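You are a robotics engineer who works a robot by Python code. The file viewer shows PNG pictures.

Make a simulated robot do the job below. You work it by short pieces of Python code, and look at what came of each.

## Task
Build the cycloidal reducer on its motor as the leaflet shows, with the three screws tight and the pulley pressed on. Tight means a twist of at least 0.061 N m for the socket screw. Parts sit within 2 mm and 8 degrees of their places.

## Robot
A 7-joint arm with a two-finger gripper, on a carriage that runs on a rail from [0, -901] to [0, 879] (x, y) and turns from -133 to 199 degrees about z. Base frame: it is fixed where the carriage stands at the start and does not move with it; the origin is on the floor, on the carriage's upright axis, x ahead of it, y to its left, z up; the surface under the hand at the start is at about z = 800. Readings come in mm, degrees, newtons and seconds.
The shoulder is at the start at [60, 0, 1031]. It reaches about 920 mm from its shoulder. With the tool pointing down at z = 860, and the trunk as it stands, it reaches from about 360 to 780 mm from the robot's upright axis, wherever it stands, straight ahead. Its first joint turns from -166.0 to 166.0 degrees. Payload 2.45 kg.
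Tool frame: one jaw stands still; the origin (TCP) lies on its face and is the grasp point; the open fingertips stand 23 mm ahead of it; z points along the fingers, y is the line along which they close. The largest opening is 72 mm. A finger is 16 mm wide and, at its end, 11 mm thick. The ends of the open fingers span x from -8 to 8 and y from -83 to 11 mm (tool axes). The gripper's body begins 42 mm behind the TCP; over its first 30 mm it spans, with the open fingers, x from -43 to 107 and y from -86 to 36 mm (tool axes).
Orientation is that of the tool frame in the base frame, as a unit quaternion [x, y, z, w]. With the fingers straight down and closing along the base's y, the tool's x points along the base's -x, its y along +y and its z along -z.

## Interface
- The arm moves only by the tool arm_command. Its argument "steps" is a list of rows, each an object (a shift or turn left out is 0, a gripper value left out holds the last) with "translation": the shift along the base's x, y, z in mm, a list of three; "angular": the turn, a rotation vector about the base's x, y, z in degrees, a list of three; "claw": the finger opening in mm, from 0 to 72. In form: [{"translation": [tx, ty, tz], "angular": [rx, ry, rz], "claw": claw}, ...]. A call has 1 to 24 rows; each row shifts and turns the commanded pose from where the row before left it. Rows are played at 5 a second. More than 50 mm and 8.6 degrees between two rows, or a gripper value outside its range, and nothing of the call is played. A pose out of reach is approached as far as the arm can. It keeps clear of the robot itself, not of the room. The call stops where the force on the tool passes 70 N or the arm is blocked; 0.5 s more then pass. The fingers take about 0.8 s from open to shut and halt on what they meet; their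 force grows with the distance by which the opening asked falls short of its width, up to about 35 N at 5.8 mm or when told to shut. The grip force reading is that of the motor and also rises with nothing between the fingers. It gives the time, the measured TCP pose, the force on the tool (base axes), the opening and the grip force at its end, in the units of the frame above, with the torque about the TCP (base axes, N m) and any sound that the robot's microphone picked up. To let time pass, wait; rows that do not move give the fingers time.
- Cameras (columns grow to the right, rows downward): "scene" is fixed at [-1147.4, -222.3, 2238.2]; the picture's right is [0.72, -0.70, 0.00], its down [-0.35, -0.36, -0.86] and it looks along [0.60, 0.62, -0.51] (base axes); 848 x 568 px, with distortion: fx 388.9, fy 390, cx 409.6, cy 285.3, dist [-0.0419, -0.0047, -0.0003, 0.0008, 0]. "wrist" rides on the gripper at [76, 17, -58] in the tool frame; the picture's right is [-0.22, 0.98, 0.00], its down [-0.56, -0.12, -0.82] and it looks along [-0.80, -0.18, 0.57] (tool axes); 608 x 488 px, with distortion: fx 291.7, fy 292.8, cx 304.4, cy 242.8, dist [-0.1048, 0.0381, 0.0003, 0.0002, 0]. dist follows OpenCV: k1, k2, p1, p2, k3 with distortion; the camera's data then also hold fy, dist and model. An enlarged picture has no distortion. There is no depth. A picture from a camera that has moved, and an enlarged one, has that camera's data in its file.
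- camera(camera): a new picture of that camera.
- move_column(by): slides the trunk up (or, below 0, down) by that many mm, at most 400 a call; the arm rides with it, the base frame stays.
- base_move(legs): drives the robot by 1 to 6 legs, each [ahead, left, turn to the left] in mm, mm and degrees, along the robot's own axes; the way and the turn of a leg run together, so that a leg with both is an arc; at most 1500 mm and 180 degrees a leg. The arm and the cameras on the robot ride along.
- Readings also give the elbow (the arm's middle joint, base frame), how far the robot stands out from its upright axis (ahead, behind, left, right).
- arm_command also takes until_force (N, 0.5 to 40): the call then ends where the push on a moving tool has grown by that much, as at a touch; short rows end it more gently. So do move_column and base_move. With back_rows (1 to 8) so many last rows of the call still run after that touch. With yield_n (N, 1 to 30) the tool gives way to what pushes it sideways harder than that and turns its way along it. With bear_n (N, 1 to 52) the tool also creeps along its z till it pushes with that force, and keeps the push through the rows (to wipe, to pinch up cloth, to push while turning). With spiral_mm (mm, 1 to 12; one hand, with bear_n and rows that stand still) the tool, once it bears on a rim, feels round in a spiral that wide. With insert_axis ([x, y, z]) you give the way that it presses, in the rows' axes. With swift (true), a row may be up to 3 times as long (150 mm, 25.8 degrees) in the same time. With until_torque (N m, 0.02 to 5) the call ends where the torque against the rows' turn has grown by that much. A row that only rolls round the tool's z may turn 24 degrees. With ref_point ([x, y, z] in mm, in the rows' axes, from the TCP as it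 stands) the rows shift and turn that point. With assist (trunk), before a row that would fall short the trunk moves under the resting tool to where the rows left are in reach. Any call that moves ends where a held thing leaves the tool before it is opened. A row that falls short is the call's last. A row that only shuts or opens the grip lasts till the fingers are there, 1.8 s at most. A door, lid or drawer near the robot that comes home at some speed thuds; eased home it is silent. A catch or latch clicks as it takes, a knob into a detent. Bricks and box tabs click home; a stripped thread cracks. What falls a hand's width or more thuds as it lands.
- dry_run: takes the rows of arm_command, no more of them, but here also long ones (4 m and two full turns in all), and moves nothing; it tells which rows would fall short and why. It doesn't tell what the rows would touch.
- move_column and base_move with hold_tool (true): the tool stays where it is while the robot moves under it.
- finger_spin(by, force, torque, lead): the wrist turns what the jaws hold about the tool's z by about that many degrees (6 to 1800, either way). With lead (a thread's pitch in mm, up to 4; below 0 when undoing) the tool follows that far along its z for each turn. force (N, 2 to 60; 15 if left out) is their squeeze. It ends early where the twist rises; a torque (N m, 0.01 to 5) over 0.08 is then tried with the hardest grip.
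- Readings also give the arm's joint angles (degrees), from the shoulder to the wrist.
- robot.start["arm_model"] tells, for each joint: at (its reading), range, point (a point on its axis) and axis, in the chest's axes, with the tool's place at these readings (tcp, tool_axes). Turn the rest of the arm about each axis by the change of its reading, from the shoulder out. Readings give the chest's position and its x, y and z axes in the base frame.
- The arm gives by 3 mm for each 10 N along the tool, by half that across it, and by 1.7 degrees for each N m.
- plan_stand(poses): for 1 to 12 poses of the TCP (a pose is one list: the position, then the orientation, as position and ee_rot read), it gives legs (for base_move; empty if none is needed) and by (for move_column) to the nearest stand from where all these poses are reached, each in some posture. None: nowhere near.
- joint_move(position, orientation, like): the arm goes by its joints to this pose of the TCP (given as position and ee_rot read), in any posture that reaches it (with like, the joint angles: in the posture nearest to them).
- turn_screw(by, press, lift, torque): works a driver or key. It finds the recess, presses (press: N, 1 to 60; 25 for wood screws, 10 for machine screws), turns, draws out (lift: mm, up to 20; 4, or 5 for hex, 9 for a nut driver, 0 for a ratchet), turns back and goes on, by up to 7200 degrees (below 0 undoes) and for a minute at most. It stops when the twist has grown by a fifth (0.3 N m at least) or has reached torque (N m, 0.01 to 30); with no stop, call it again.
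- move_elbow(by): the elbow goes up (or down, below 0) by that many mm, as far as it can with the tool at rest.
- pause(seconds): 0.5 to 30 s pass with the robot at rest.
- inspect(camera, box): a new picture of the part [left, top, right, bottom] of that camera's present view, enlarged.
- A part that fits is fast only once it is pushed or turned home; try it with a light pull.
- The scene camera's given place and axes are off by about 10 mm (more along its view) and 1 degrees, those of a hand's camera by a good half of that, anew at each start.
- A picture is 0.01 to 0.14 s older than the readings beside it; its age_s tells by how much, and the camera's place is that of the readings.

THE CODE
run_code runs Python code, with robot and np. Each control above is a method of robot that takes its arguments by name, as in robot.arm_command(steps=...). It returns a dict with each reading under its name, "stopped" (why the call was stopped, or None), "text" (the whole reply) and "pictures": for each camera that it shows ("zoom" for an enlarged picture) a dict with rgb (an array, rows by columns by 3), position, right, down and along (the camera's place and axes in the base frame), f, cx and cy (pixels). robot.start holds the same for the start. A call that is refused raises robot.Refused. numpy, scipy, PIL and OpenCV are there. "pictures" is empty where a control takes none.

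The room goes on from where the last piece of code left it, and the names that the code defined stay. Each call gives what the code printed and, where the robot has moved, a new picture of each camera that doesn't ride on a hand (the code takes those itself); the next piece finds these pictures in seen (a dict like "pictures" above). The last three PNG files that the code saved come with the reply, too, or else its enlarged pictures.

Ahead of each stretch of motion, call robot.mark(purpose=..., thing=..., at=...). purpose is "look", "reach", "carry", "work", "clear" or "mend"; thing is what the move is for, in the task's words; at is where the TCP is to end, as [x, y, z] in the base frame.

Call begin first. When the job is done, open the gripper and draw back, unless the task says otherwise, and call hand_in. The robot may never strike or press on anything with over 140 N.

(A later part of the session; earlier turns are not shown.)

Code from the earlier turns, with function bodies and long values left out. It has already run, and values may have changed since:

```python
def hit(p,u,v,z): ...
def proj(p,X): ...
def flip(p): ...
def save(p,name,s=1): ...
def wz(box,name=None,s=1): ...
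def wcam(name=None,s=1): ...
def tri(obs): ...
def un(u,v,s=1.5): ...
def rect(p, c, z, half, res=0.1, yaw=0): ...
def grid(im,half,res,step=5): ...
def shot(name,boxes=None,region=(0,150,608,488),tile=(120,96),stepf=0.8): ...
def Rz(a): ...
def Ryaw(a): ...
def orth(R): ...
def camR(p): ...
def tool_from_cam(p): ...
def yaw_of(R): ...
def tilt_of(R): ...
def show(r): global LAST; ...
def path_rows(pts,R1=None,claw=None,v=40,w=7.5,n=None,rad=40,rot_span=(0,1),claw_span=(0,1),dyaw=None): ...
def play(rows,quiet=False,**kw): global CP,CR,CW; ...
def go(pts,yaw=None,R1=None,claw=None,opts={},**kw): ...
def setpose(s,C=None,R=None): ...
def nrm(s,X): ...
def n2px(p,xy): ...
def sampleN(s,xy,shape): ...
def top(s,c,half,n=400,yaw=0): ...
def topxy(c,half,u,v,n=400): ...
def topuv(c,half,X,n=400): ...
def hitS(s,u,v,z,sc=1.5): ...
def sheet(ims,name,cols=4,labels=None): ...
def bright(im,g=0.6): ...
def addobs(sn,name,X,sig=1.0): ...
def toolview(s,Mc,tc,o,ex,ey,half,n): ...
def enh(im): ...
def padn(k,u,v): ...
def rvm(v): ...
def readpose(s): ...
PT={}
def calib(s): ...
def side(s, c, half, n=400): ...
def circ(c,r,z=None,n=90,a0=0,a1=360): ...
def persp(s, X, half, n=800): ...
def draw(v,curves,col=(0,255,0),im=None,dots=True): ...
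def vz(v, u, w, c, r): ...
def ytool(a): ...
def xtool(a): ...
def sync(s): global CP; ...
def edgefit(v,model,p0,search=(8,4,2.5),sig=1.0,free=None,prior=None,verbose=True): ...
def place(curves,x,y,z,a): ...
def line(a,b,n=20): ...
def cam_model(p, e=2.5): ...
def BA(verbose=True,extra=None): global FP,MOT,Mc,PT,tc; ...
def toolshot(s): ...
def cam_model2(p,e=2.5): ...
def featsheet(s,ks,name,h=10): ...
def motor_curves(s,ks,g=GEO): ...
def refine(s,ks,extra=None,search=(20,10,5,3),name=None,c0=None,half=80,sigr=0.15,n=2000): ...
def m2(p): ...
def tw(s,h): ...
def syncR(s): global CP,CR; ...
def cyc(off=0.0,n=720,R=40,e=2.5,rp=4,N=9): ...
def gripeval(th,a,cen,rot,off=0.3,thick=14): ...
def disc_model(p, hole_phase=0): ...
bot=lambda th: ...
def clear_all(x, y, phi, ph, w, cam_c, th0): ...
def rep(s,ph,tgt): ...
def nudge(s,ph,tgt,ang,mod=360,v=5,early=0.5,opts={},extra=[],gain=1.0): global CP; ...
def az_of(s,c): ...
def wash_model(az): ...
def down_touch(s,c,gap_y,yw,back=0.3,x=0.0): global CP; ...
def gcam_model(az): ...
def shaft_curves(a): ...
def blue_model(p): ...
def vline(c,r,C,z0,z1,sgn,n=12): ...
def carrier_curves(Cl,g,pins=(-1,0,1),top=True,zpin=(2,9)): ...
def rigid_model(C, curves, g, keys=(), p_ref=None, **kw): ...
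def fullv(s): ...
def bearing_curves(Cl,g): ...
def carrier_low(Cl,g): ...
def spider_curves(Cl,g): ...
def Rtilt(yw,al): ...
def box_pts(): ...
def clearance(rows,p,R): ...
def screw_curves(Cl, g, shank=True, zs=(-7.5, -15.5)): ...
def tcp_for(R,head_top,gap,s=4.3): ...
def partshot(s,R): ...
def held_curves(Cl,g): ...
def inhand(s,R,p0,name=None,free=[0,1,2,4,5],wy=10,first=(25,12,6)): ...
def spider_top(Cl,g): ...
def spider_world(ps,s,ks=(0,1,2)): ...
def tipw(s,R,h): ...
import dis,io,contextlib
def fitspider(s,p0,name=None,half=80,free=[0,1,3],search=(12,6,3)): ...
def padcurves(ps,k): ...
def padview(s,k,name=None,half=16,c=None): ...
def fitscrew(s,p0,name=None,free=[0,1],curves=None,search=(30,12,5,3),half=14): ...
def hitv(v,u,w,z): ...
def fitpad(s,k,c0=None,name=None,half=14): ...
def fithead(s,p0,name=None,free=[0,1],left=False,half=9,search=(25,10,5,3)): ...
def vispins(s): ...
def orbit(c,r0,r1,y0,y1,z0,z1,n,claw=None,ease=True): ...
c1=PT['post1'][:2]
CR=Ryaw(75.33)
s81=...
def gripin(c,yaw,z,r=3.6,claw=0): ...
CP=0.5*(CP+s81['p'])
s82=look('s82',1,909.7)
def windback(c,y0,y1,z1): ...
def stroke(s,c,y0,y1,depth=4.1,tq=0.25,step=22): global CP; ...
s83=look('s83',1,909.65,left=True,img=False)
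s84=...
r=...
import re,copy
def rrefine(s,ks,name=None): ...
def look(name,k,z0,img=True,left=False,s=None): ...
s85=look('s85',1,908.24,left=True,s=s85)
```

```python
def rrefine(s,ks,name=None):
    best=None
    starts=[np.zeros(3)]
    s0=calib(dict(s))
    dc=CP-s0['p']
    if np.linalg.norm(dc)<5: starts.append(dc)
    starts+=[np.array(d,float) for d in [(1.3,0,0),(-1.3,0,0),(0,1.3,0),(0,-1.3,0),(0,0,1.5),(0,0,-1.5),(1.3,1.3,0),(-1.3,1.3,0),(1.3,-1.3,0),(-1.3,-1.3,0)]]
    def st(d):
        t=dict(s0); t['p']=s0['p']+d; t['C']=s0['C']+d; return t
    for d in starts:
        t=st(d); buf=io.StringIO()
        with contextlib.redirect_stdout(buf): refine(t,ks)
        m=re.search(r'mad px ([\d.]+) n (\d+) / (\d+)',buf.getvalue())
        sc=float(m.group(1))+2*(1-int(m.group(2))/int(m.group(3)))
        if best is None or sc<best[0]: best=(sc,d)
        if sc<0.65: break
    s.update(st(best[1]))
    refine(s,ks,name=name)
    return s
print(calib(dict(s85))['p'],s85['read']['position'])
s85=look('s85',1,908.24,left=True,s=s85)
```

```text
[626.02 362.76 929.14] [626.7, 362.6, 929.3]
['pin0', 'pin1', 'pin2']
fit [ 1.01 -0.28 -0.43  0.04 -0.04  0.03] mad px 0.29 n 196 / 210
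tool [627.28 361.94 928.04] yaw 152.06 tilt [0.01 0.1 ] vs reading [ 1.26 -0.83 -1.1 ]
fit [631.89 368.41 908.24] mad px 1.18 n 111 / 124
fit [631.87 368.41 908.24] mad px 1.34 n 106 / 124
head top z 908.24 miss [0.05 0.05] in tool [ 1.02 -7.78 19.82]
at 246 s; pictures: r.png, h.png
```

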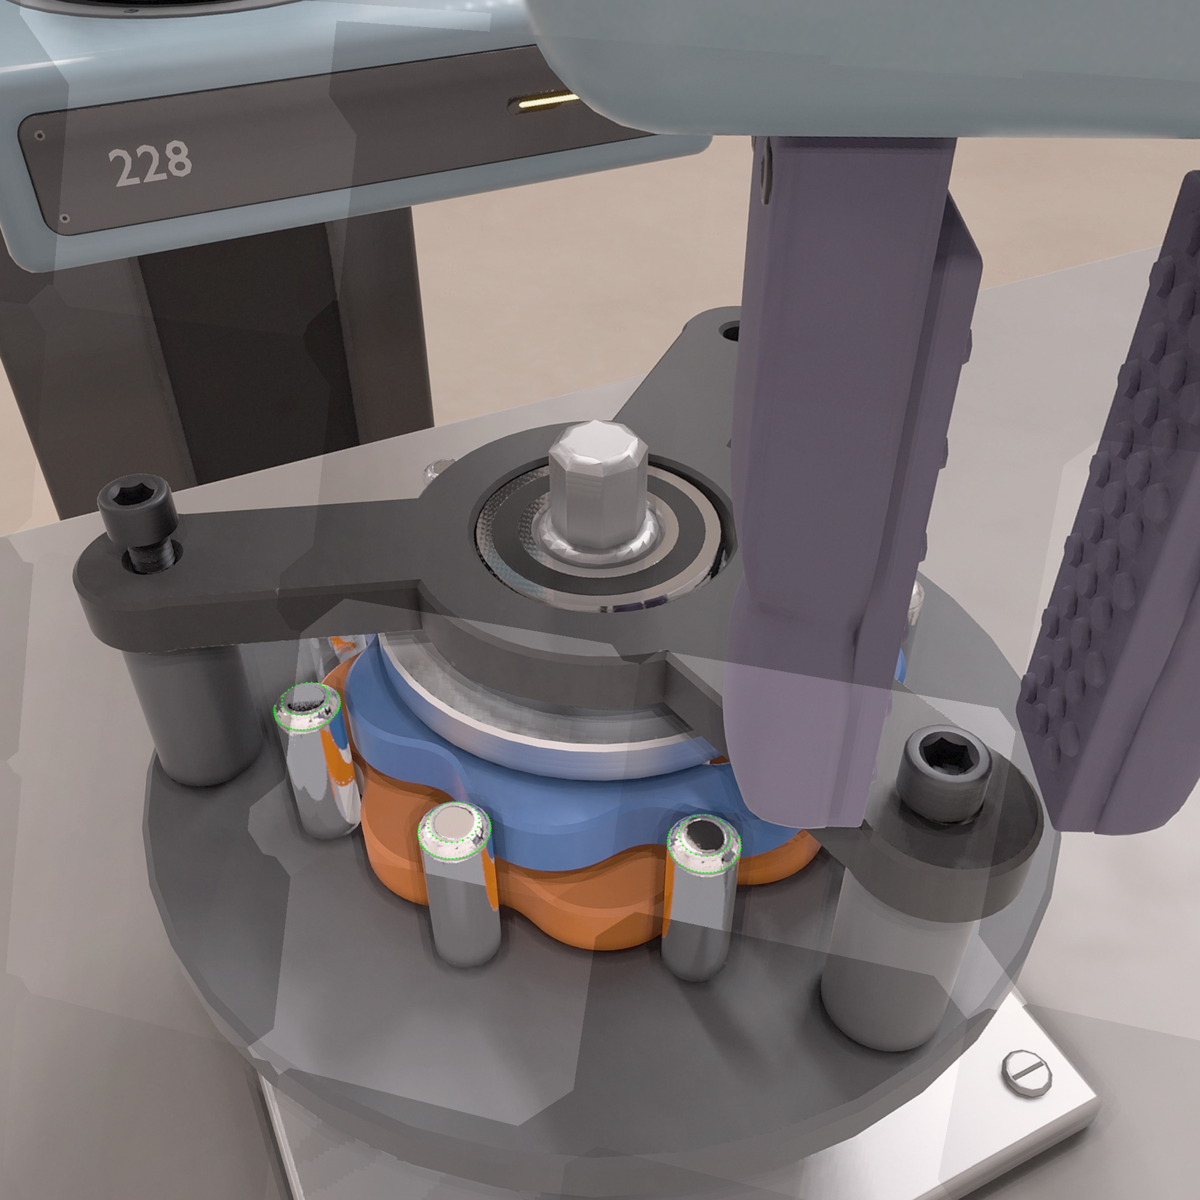

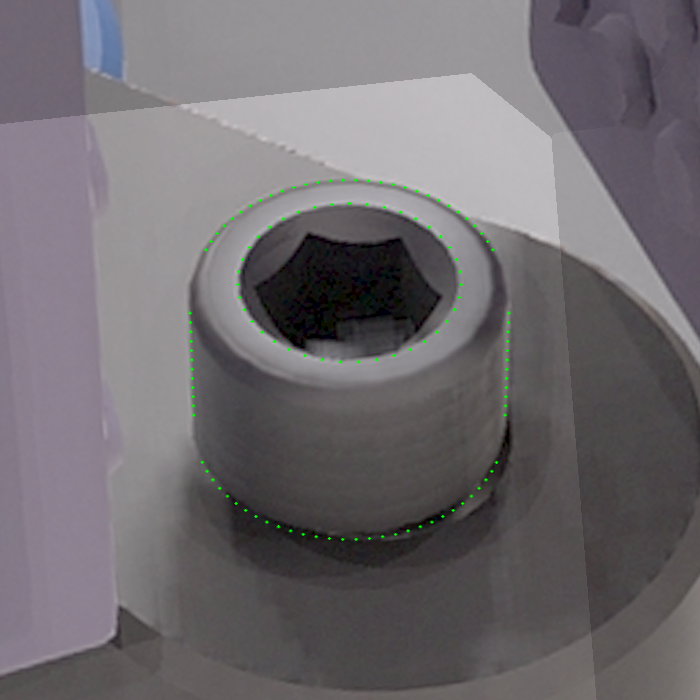

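```python
r=stroke(s85,c1,152,-166,tq=0.12)
if not r['stopped']:
    r=windback(c1,-166,152,907.53+23-3.6)
    s86=look('s86',1,907.53,left=True,img=False)
```

```text
t 249.8 pos [632.7, 365.6, 928.0] yaw -166.11 tilt [-0.58  0.04] F [-5.8, 2.0, -0.1] T [0.02, 0.19, 0.03] w 7.1 gf 34.9 | cmd [632.7  364.87 926.43] -166.00
  > joints allow a turn about the tool's z of: [130.0, -350.0]
t 253.9 pos [629.6, 361.5, 929.2] yaw 152.12 tilt [0.17 0.19] F [-1.6, 0.1, 0.9] T [-0.01, 0.0, -0.01] w 16.3 gf 0.0 | cmd [628.26 361.65 926.93] 152.00
  > joints allow a turn about the tool's z of: [360.0, -30.0]
['pin0', 'pin1', 'pin2']
fit [-1.    0.51 -0.34  0.12 -0.01  0.07] mad px 0.31 n 193 / 210
tool [629.04 362.46 929.6 ] yaw 152.10 tilt [0.09 0.15] vs reading [ 1.01 -0.49  0.32]
fit [631.9  368.39 907.53] mad px 1.24 n 95 / 124
fit [631.87 368.42 907.5 ] mad px 1.15 n 96 / 124
head top z 907.50 miss [0.05 0.05] in tool [-0.29 -6.46 22.12]
at 254 s; pictures: scene, h.png
```

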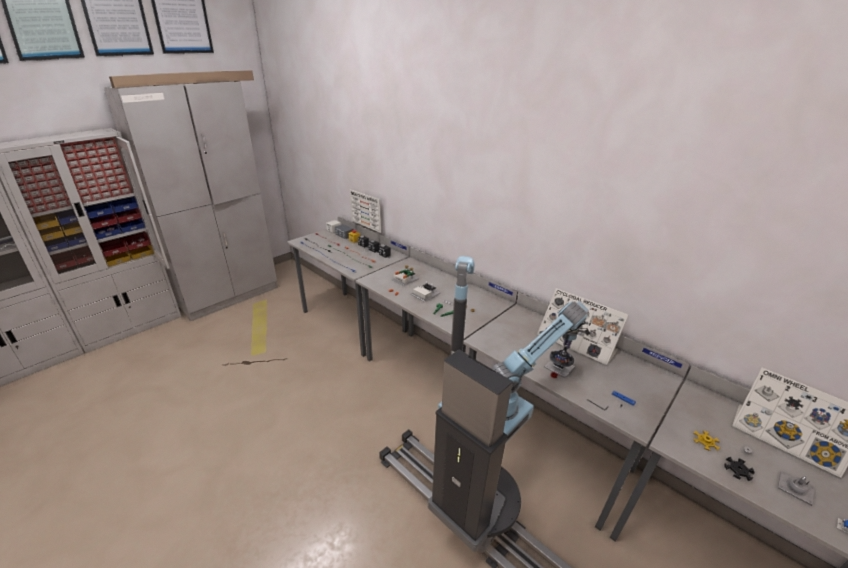

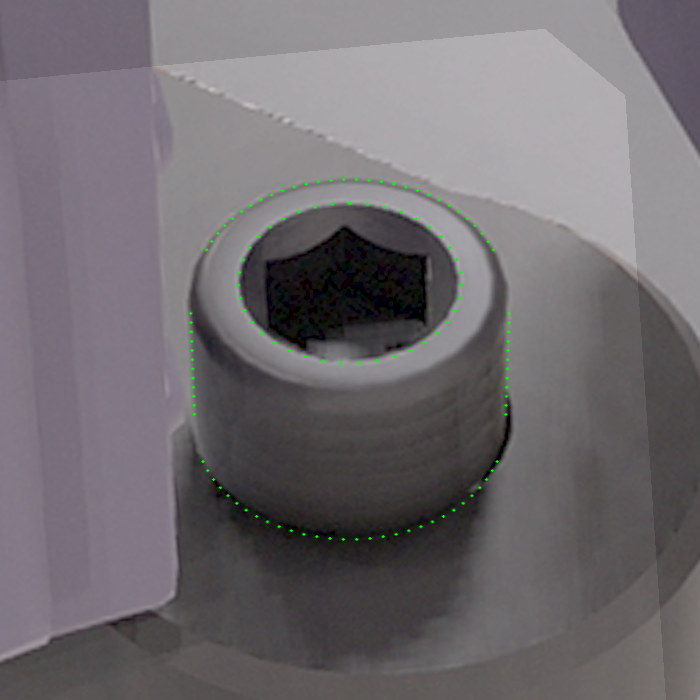

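```python
CP=s86['p'].copy()
tg=np.array([*c1,907.5+23-4.2])+4.8*ytool(152)
r=go([tg],v=2.5,opts=dict(until_force=5))
s87=look('s87',1,907.5,left=False,img=False)
```

```text
t 254.6 pos [630.3, 363.4, 926.2] yaw 152.12 tilt [0.17 0.19] F [1.1, 0.2, 0.3] T [0.04, 0.0, 0.0] w 16.3 gf 0.1 | cmd [629.58 364.13 926.3 ] 152.00
  > joints allow a turn about the tool's z of: [360.0, -30.0]
['pin0', 'pin1']
fit [-0.29  0.44  0.18 -0.   -0.23 -0.06] mad px 0.25 n 129 / 140
tool [629.43 363.48 925.59] yaw 152.21 tilt [-0.05  0.19] vs reading [ 0.44 -0.38 -0.39]
fit [631.83 368.22 907.5 ] mad px 1.43 n 83 / 112
fit [631.81 368.29 907.41] mad px 1.39 n 83 / 112
head top z 907.41 miss [-0.07 -0.07] in tool [-0.11 -5.4  18.19]
at 255 s; pictures: scene, h.png
```

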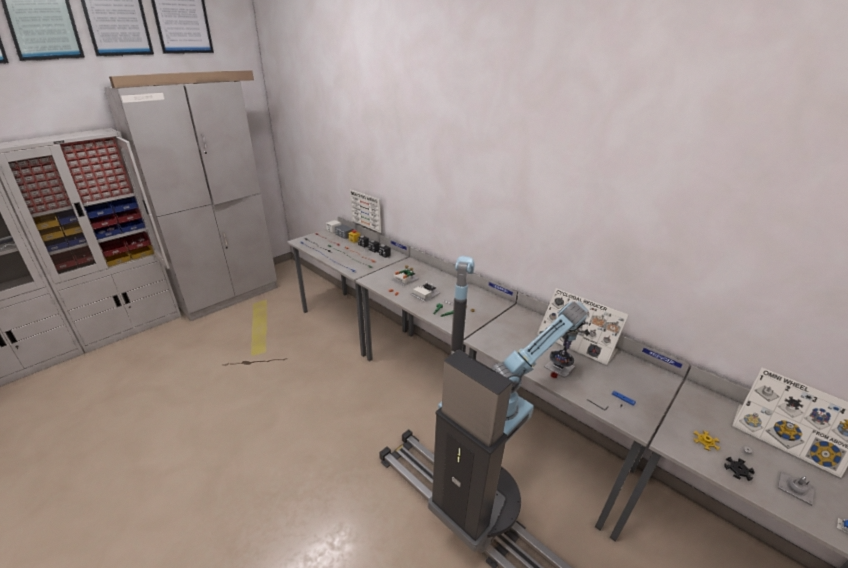

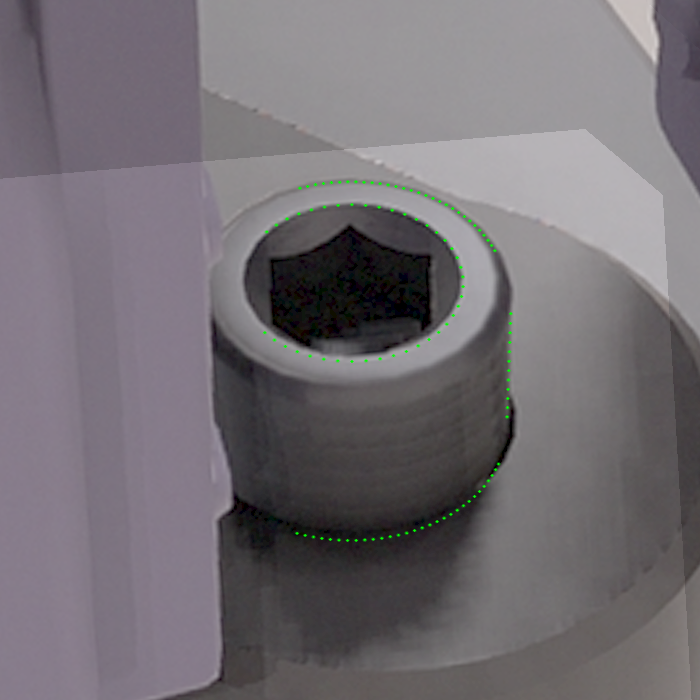

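```python
def final(s,c,y0,n=22,tq=0.15,depth=4.3,step=8.3):
    global CP
    CP=s['p'].copy()
    z0=s['head'][2]+23-depth
    rows=gripin(c,y0,z0)+orbit(c,3.6,3.6,y0,y0-n*step,z0,z0-0.8*n*step/360,n,claw=0)
    return play(rows,until_torque=tq)
r=final(s87,c1,152)
print(r['text'])
s88=look('s88',1,907.2,img=False)
```

```text
t 259.8 pos [633.7, 371.3, 926.3] yaw -30.38 tilt [ 0.3 -0.2] F [0.9, 0.7, 1.5] T [-0.02, -0.04, 0.01] w 7.4 gf 34.3 | cmd [633.66 371.46 925.7 ] -30.60
  > joints allow a turn about the tool's z of: [260.0, -210.0]
time: 259.8
position: [633.7, 371.3, 926.3]
ee_rot: [0.262, 0.965, -0.001, 0.003]
contact_force: [0.9, 0.7, 1.5]
torque: [-0.02, -0.04, 0.01]
width: 7.4
gripper_force: 34.3
joint angles: [-3.0, 44.0, -9.1, 88.6, -6.7, 55.9, 6.2]
elbow: [369.7, 407.8, 1299.0]
joints allow a turn about the tool's z of: [260.0, -210.0]
trunk travel left (down, up): [-514.0, 76.0]
robot x, y, heading: [0.9, 403.3, -0.3]
stands out: [692.0, 228.0, 687.0, 1515.0]
chest position: [0.1, 404.2, 1031.2]
chest axes: [[1.0, -0.0069, 0.0001], [0.0069, 1.0, 0.0], [-0.0001, 0.0, 1.0]]
['pin3', 'pin4']
fit [-0.7   0.12 -0.69  0.04 -0.03 -0.09] mad px 0.29 n 122 / 140
tool [633.62 370.91 927.25] yaw -30.34 tilt [ 0.2  -0.26] vs reading [ 0.69 -0.01  0.66]
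fit [632.07 368.33 907.2 ] mad px 1.58 n 73 / 112
fit [631.96 368.47 907.39] mad px 1.54 n 69 / 112
head top z 907.39 miss [0.1 0.1] in tool [ 0.37 -3.06 19.86]
at 260 s; pictures: scene, h.png
```

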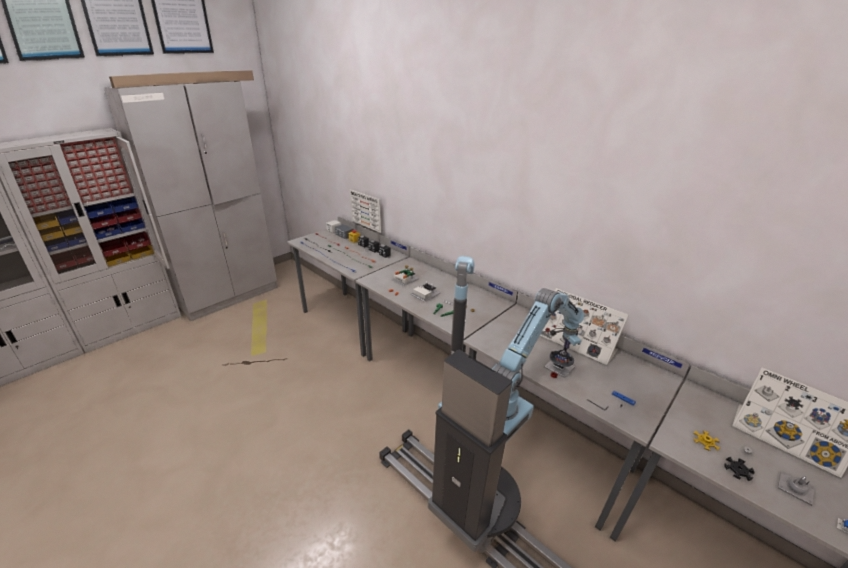

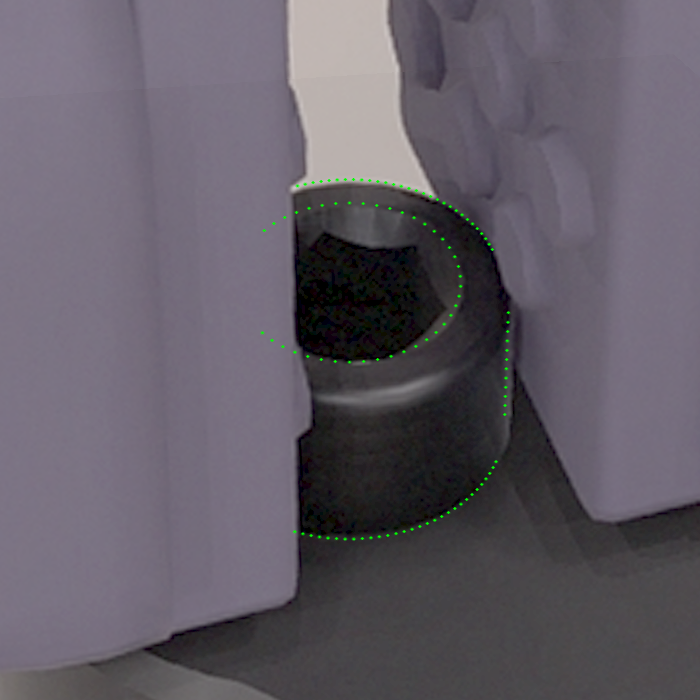

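```python
z0=CP[2]
rows=orbit(c1,3.6,3.6,-30.6,-30.6-16*8.3,z0,z0-1.2,16,claw=0)
r=play(rows,until_torque=0.1)
print(r['text'])
s89=look('s89',1,907.1,img=False)
```

```text
t 263.3 pos [632.9, 365.6, 926.8] yaw -163.32 tilt [-0.39  0.29] F [-3.5, 4.9, 8.0] T [0.13, 0.04, 0.03] w 7.4 gf 35.3 | cmd [632.86 364.91 924.5 ] -163.40
  > joints allow a turn about the tool's z of: [130.0, -340.0]
time: 263.3
position: [632.9, 365.6, 926.8]
ee_rot: [0.989, 0.145, -0.003, -0.003]
contact_force: [-3.5, 4.9, 8.0]
torque: [0.13, 0.04, 0.03]
width: 7.4
gripper_force: 35.3
joint angles: [-23.1, 52.5, -45.6, 88.1, 23.3, 68.3, 109.8]
elbow: [382.0, 509.9, 1256.8]
joints allow a turn about the tool's z of: [130.0, -340.0]
trunk travel left (down, up): [-514.0, 76.0]
robot x, y, heading: [0.9, 403.4, -0.3]
stands out: [740.0, 228.0, 686.0, 1515.0]
chest position: [-0.1, 404.3, 1031.2]
chest axes: [[1.0, -0.0067, 0.0006], [0.0067, 1.0, -0.0004], [-0.0006, 0.0004, 1.0]]
['pin0', 'pin1']
fit [-1.97 -0.56 -0.1  -0.06 -0.06 -0.17] mad px 0.38 n 119 / 140
tool [632.34 365.07 926.55] yaw -163.15 tilt [-0.45  0.33] vs reading [ 0.7  -0.61  0.05]
fit [632.06 368.13 907.1 ] mad px 0.71 n 86 / 112
fit [631.84 368.15 906.89] mad px 0.69 n 85 / 112
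head top z 906.89 miss [ 0.01 -0.24] in tool [ 0.58 -3.15 19.68]
at 263 s; pictures: scene, h.png
```

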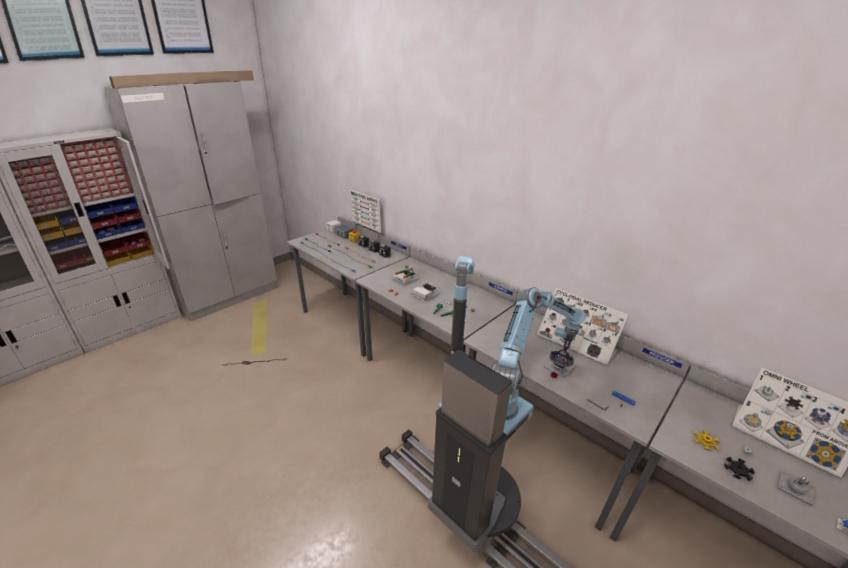

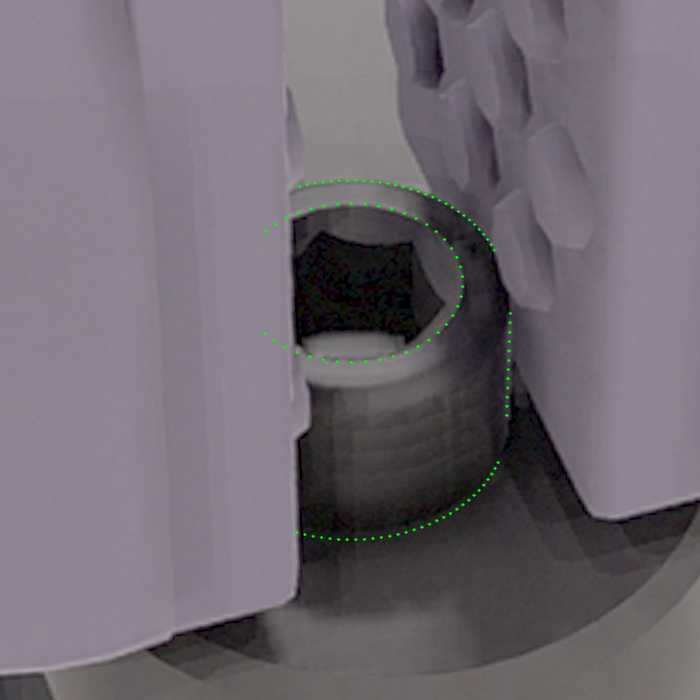

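```python
T=[]
for i in range(4):
    q=robot.pause(seconds=0.5); T.append(q['torque']+q['contact_force'])
print(np.array(T),np.mean(T,0))
v=persp(s89,np.array([*c1,903]),12,1000); v['rgb']=bright(v['rgb'],0.4)
save(v,'a.png')
q1=fitpad(s89,1,name='b.png')
```

```text
[[ 0.09  0.14  0.01 -4.3   3.2   7.4 ]
 [ 0.08  0.14  0.02 -4.9   4.8   7.  ]
 [ 0.06  0.11  0.03 -4.3   4.2   8.3 ]
 [ 0.13  0.13  0.02 -4.5   3.7   7.1 ]] [ 0.09  0.13  0.02 -4.5   3.97  7.45]
fit [632.17 368.85 902.19] mad px 0.95 n 65 / 120
pad 1 [632.17 368.85] [0.34 0.48]
at 265 s; pictures: scene, a.png, b.png
```

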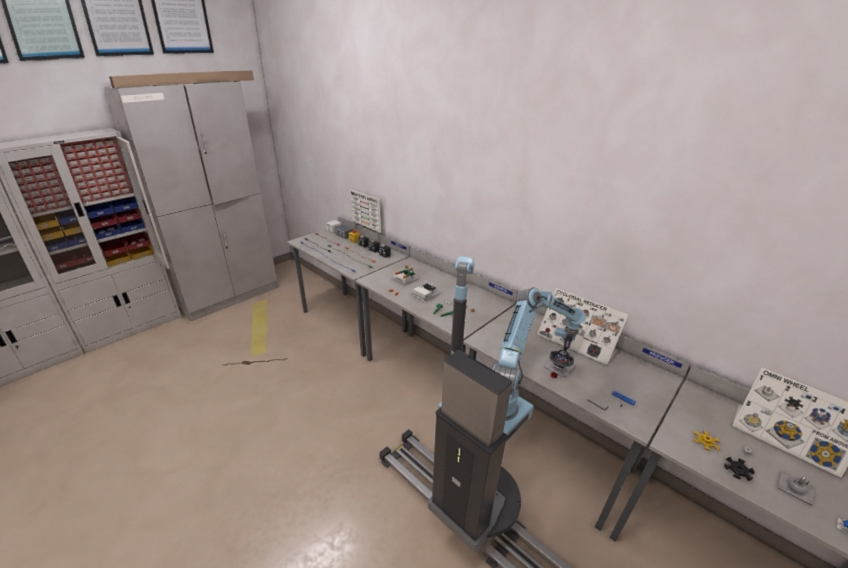

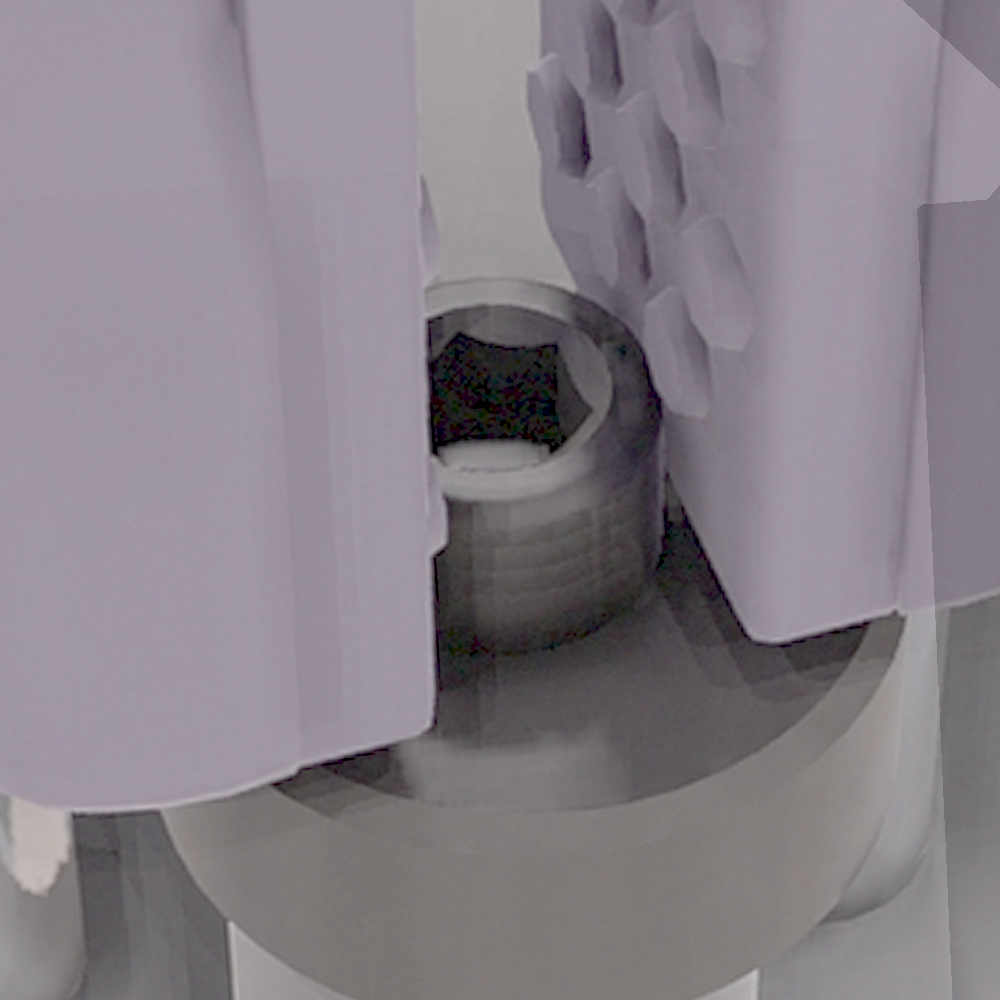

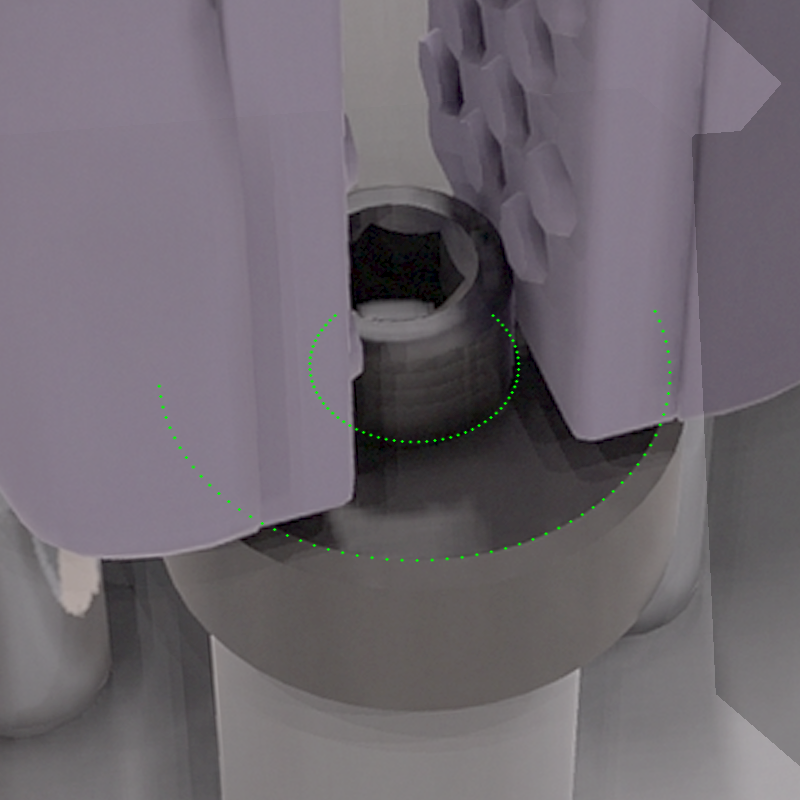

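```python
CP=s89['p'].copy(); CP[2]=924.8
r=windback(c1,-163.4,152,906.9+23-3.4)
s90=look('s90',1,906.9,left=True,img=False)
q1=fitpad(s90,1,name='a.png');q0=fitpad(s90,0)
```

```text
t 269.2 pos [629.3, 361.3, 925.9] yaw 152.34 tilt [0.28 0.17] F [0.7, 0.7, -0.6] T [-0.03, -0.02, -0.03] w 16.1 gf 0.1 | cmd [628.26 361.65 926.5 ] 152.00
  > joints allow a turn about the tool's z of: [360.0, -30.0]
['pin0', 'pin1']
fit [-0.71  1.04 -0.07  0.   -0.14 -0.06] mad px 0.27 n 129 / 140
tool [629.24 360.3  925.81] yaw 152.39 tilt [0.16 0.23] vs reading [ 0.81 -0.99 -0.06]
fit [631.71 368.45 906.9 ] mad px 1.25 n 93 / 124
fit [631.77 368.37 907.04] mad px 1.27 n 87 / 124
head top z 907.04 miss [-0.02 -0.02] in tool [-1.45 -8.25 18.81]
fit [632.12 368.92 902.19] mad px 1.01 n 97 / 120
pad 1 [632.12 368.92] [0.29 0.56]
fit [559.92 307.11 902.19] mad px 1.17 n 103 / 120
pad 0 [559.92 307.11] [ 1.07 -0.03]
at 269 s; pictures: scene, h.png, a.png
```

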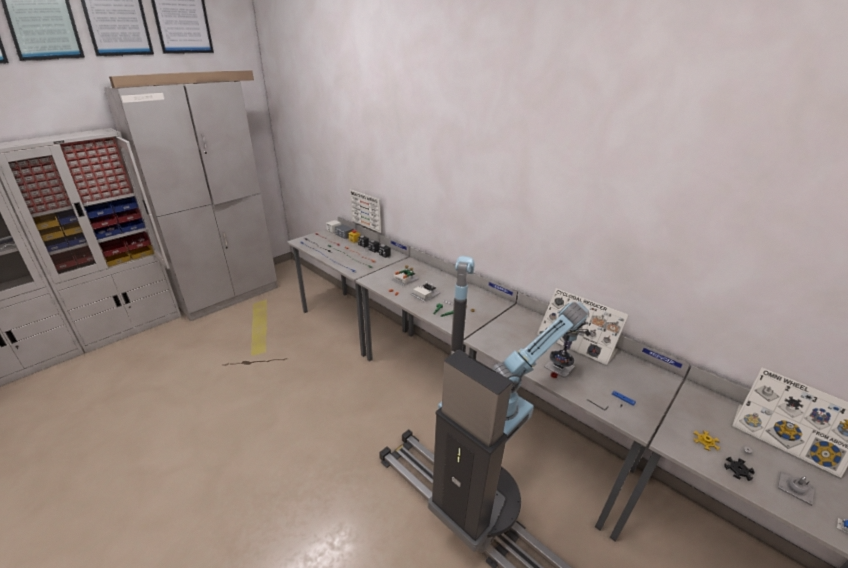

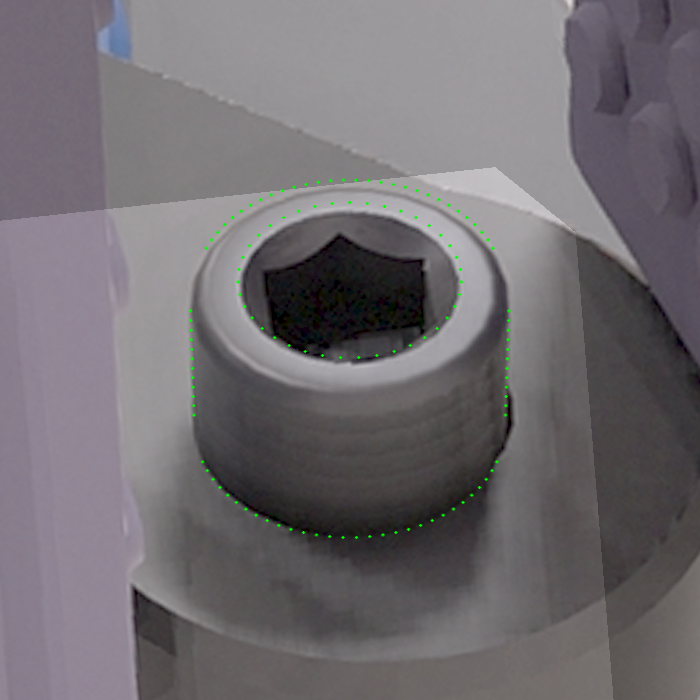

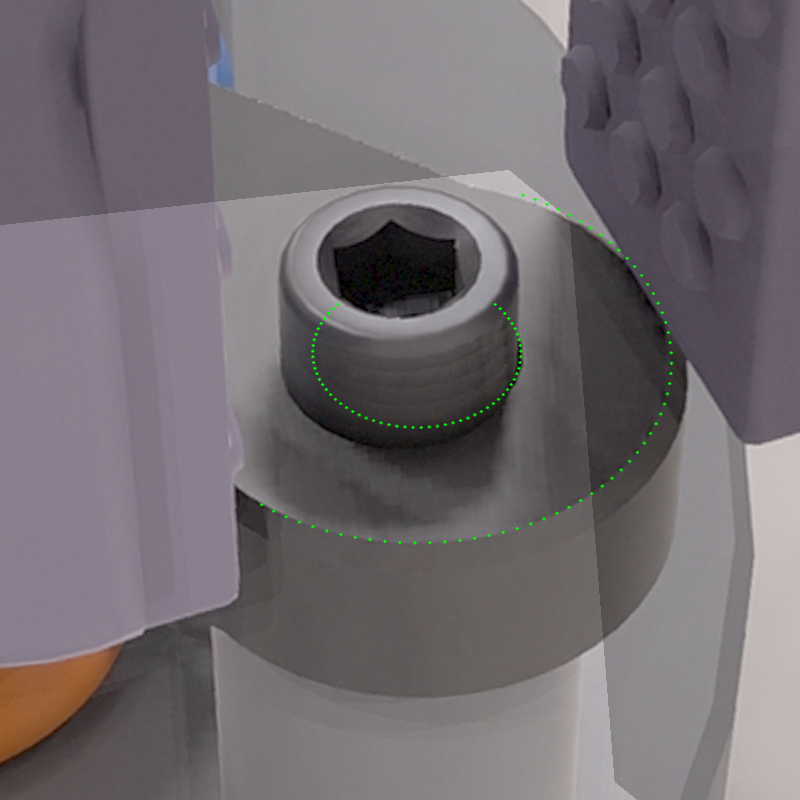

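```python
s90['head'][2]=906.8
def final(s,c,y0,n=21,tq=0.15,depth=4.3,step=8.3):
    global CP
    CP=s['p'].copy()
    z0=s['head'][2]+23-depth
    g=gripin(c,y0,z0)
    rows=[dict(translation=g[0]['translation'],claw=11),dict(claw=0)]+orbit(c,3.6,3.6,y0,y0-n*step,z0,z0-0.8*n*step/360,n,claw=0)
    return play(rows,until_torque=tq)
r=final(s90,c1,152,tq=0.11,depth=4.1)
print(r['text'])
s91=look('s91',1,906.6,img=False)
```

```text
t 278.6 pos [633.5, 372.2, 924.9] yaw -22.37 tilt [ 0.25 -0.52] F [-0.7, -1.8, 0.2] T [-0.03, 0.09, -0.01] w 7.9 gf 35.2 | cmd [633.2  371.69 925.31] -22.30
  > joints allow a turn about the tool's z of: [270.0, -200.0]
time: 278.6
position: [633.5, 372.2, 924.9]
ee_rot: [0.194, 0.981, -0.004, 0.003]
contact_force: [-0.7, -1.8, 0.2]
torque: [-0.03, 0.09, -0.01]
width: 7.9
gripper_force: 35.2
joint angles: [-2.0, 43.9, -7.1, 88.8, -8.7, 55.4, -0.1]
elbow: [369.4, 407.0, 1300.7]
joints allow a turn about the tool's z of: [270.0, -200.0]
trunk travel left (down, up): [-514.0, 76.0]
robot x, y, heading: [0.9, 403.3, -0.3]
stands out: [690.0, 228.0, 687.0, 1515.0]
chest position: [0.2, 403.6, 1030.9]
chest axes: [[1.0, -0.007, -0.0001], [0.007, 1.0, 0.0002], [0.0001, -0.0002, 1.0]]
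['pin3', 'pin4', 'pin8']
fit [ 0.06  0.32 -0.58 -0.04  0.02 -0.46] mad px 0.32 n 185 / 210
tool [633.02 371.79 925.93] yaw -21.89 tilt [ 0.23 -0.49] vs reading [ 0.23 -0.34  0.27]
fit [632.13 368.16 906.6 ] mad px 0.50 n 74 / 112
fit [631.86 368.41 906.95] mad px 0.58 n 79 / 112
head top z 906.95 miss [0.01 0.02] in tool [-0.05 -3.5  19.  ]
at 279 s; pictures: scene, h.png
```

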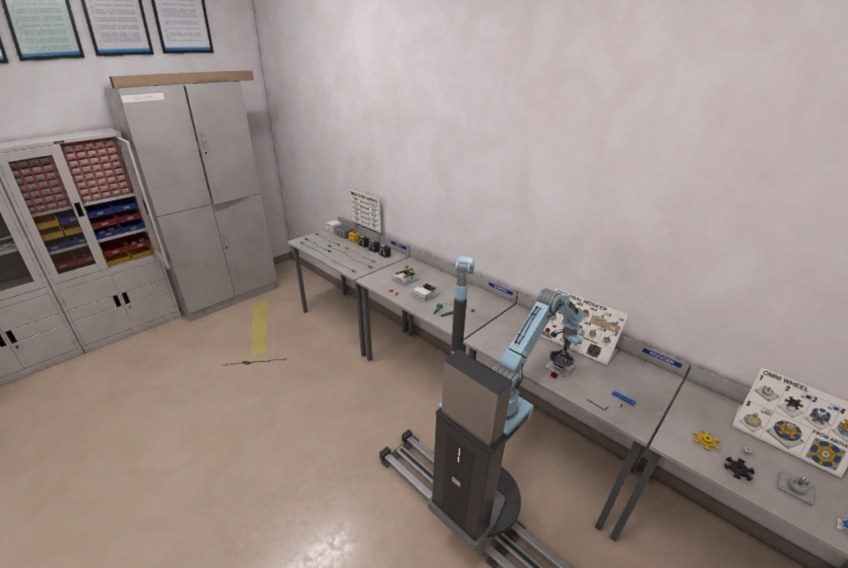

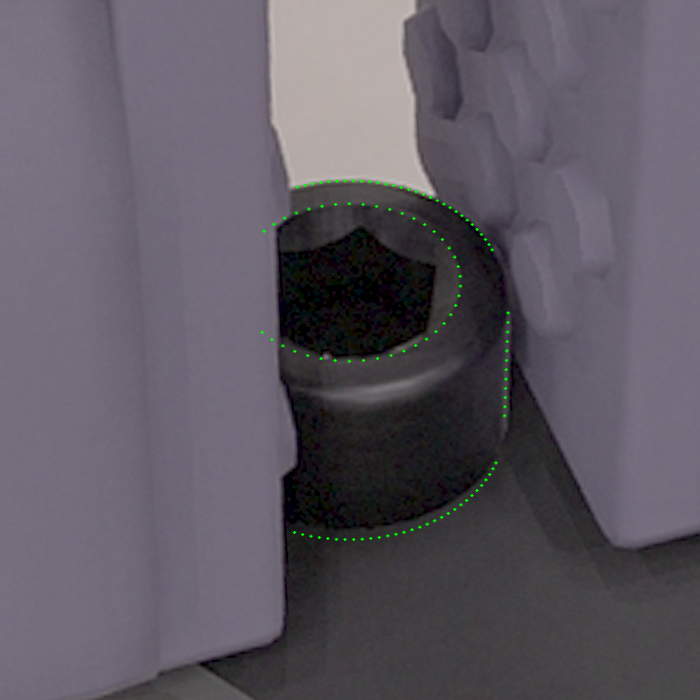

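```python
def probe(c,tq,n=8,step=2.5,claw=0):
    y0=yaw_of(CR); z0=CP[2]
    rows=orbit(c,3.6,3.6,y0,y0-n*step,z0,z0,n,claw=claw)
    r=play(rows,until_torque=tq)
    return r
print(yaw_of(CR))
r=probe(c1,0.075)
print(r['text'])
```

```text
-22.300000000000036
t 280.4 pos [633.4, 372.3, 927.0] yaw -41.84 tilt [ 0.2  -0.44] F [1.7, -1.8, 0.0] T [-0.02, -0.03, 0.02] w 7.9 gf 35.4 | cmd [634.25 371.03 925.31] -42.30
  > joints allow a turn about the tool's z of: [250.0, -220.0]
time: 280.4
position: [633.4, 372.3, 927.0]
ee_rot: [0.357, 0.934, -0.003, 0.003]
contact_force: [1.7, -1.8, 0.0]
torque: [-0.02, -0.03, 0.02]
width: 7.9
gripper_force: 35.4
joint angles: [-5.2, 44.4, -12.4, 88.6, -4.0, 56.1, 15.4]
elbow: [370.9, 417.9, 1295.7]
joints allow a turn about the tool's z of: [250.0, -220.0]
trunk travel left (down, up): [-514.0, 76.0]
robot x, y, heading: [0.9, 403.3, -0.3]
stands out: [693.0, 228.0, 687.0, 1515.0]
chest position: [0.3, 403.8, 1030.9]
chest axes: [[1.0, -0.0069, -0.0002], [0.0069, 1.0, 0.0], [0.0002, 0.0, 1.0]]
at 280 s; pictures: scene
```

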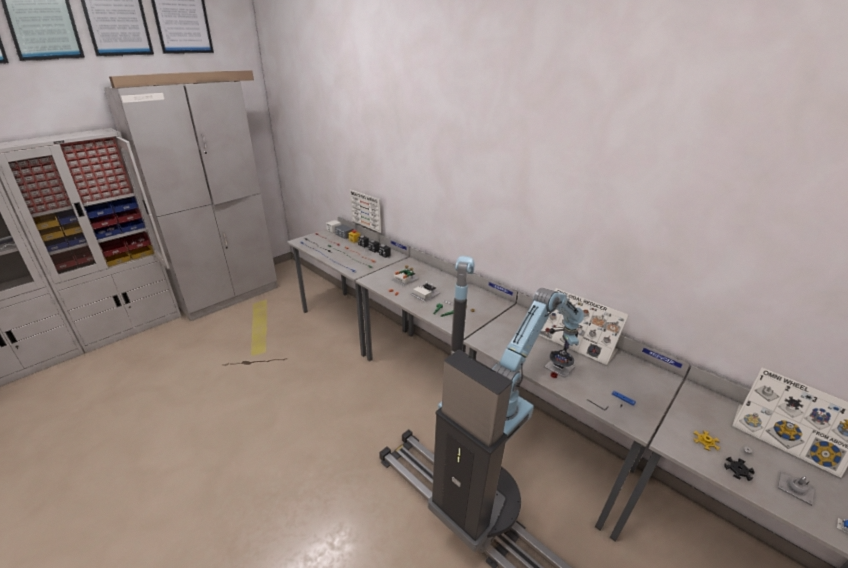

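```python
s92=look('s92',1,906.9,img=False)
def hexview(s,half=5.5,n=440):
    X=s['head'].copy()
    # true head position along the fitted ray
    v=persp(s,X-np.array([0,0,1]),9,900)
    g=np.linspace(-half,half,n); xx,yy=np.meshgrid(g,-g)
    P=np.stack([X[0]+xx,X[1]+yy,np.full_like(xx,X[2]-0.5)],-1)-np.array(v['position'])
    d=P@np.array(v['along']); u=v['cx']+v['f']*(P@np.array(v['right']))/d; w=v['cy']+v['f']*(P@np.array(v['down']))/d
    import cv2
    im=cv2.remap(np.asarray(bright(v['rgb'],0.45)),u.astype(np.float32),w.astype(np.float32),cv2.INTER_LINEAR)
    for a in range(0,360,10):
        r0,r1=(3.0,3.8) if a%60==0 else (3.2,3.5)
        p=lambda r:(int(n/2+r*np.cos(np.radians(a))*n/2/half),int(n/2-r*np.sin(np.radians(a))*n/2/half))
        cv2.line(im,p(r0),p(r1),(0,255,0),1)
    return im
L=[s81,s82,s83,s84,s85,s86,s87,s88,s89,s90,s91,s92]
sheet([hexview(s) for s in L],'a.png',cols=4,labels=['%d yaw %.0f z %.2f'%(81+i,yaw_of(s['Rt']),s['head'][2]) for i,s in enumerate(L)])
```

```text
['pin3', 'pin4']
fit [-0.85  0.87  0.64  0.05  0.03 -0.16] mad px 0.29 n 121 / 140
tool [633.69 371.19 925.95] yaw -41.68 tilt [ 0.11 -0.47] vs reading [ 0.79 -0.68 -0.62]
fit [631.9  368.41 906.9 ] mad px 0.51 n 76 / 112
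fit [631.9  368.41 906.9 ] mad px 0.65 n 78 / 112
head top z 906.90 miss [0.07 0.05] in tool [-0.36 -3.25 19.07]
at 280 s; pictures: h.png, a.png
```

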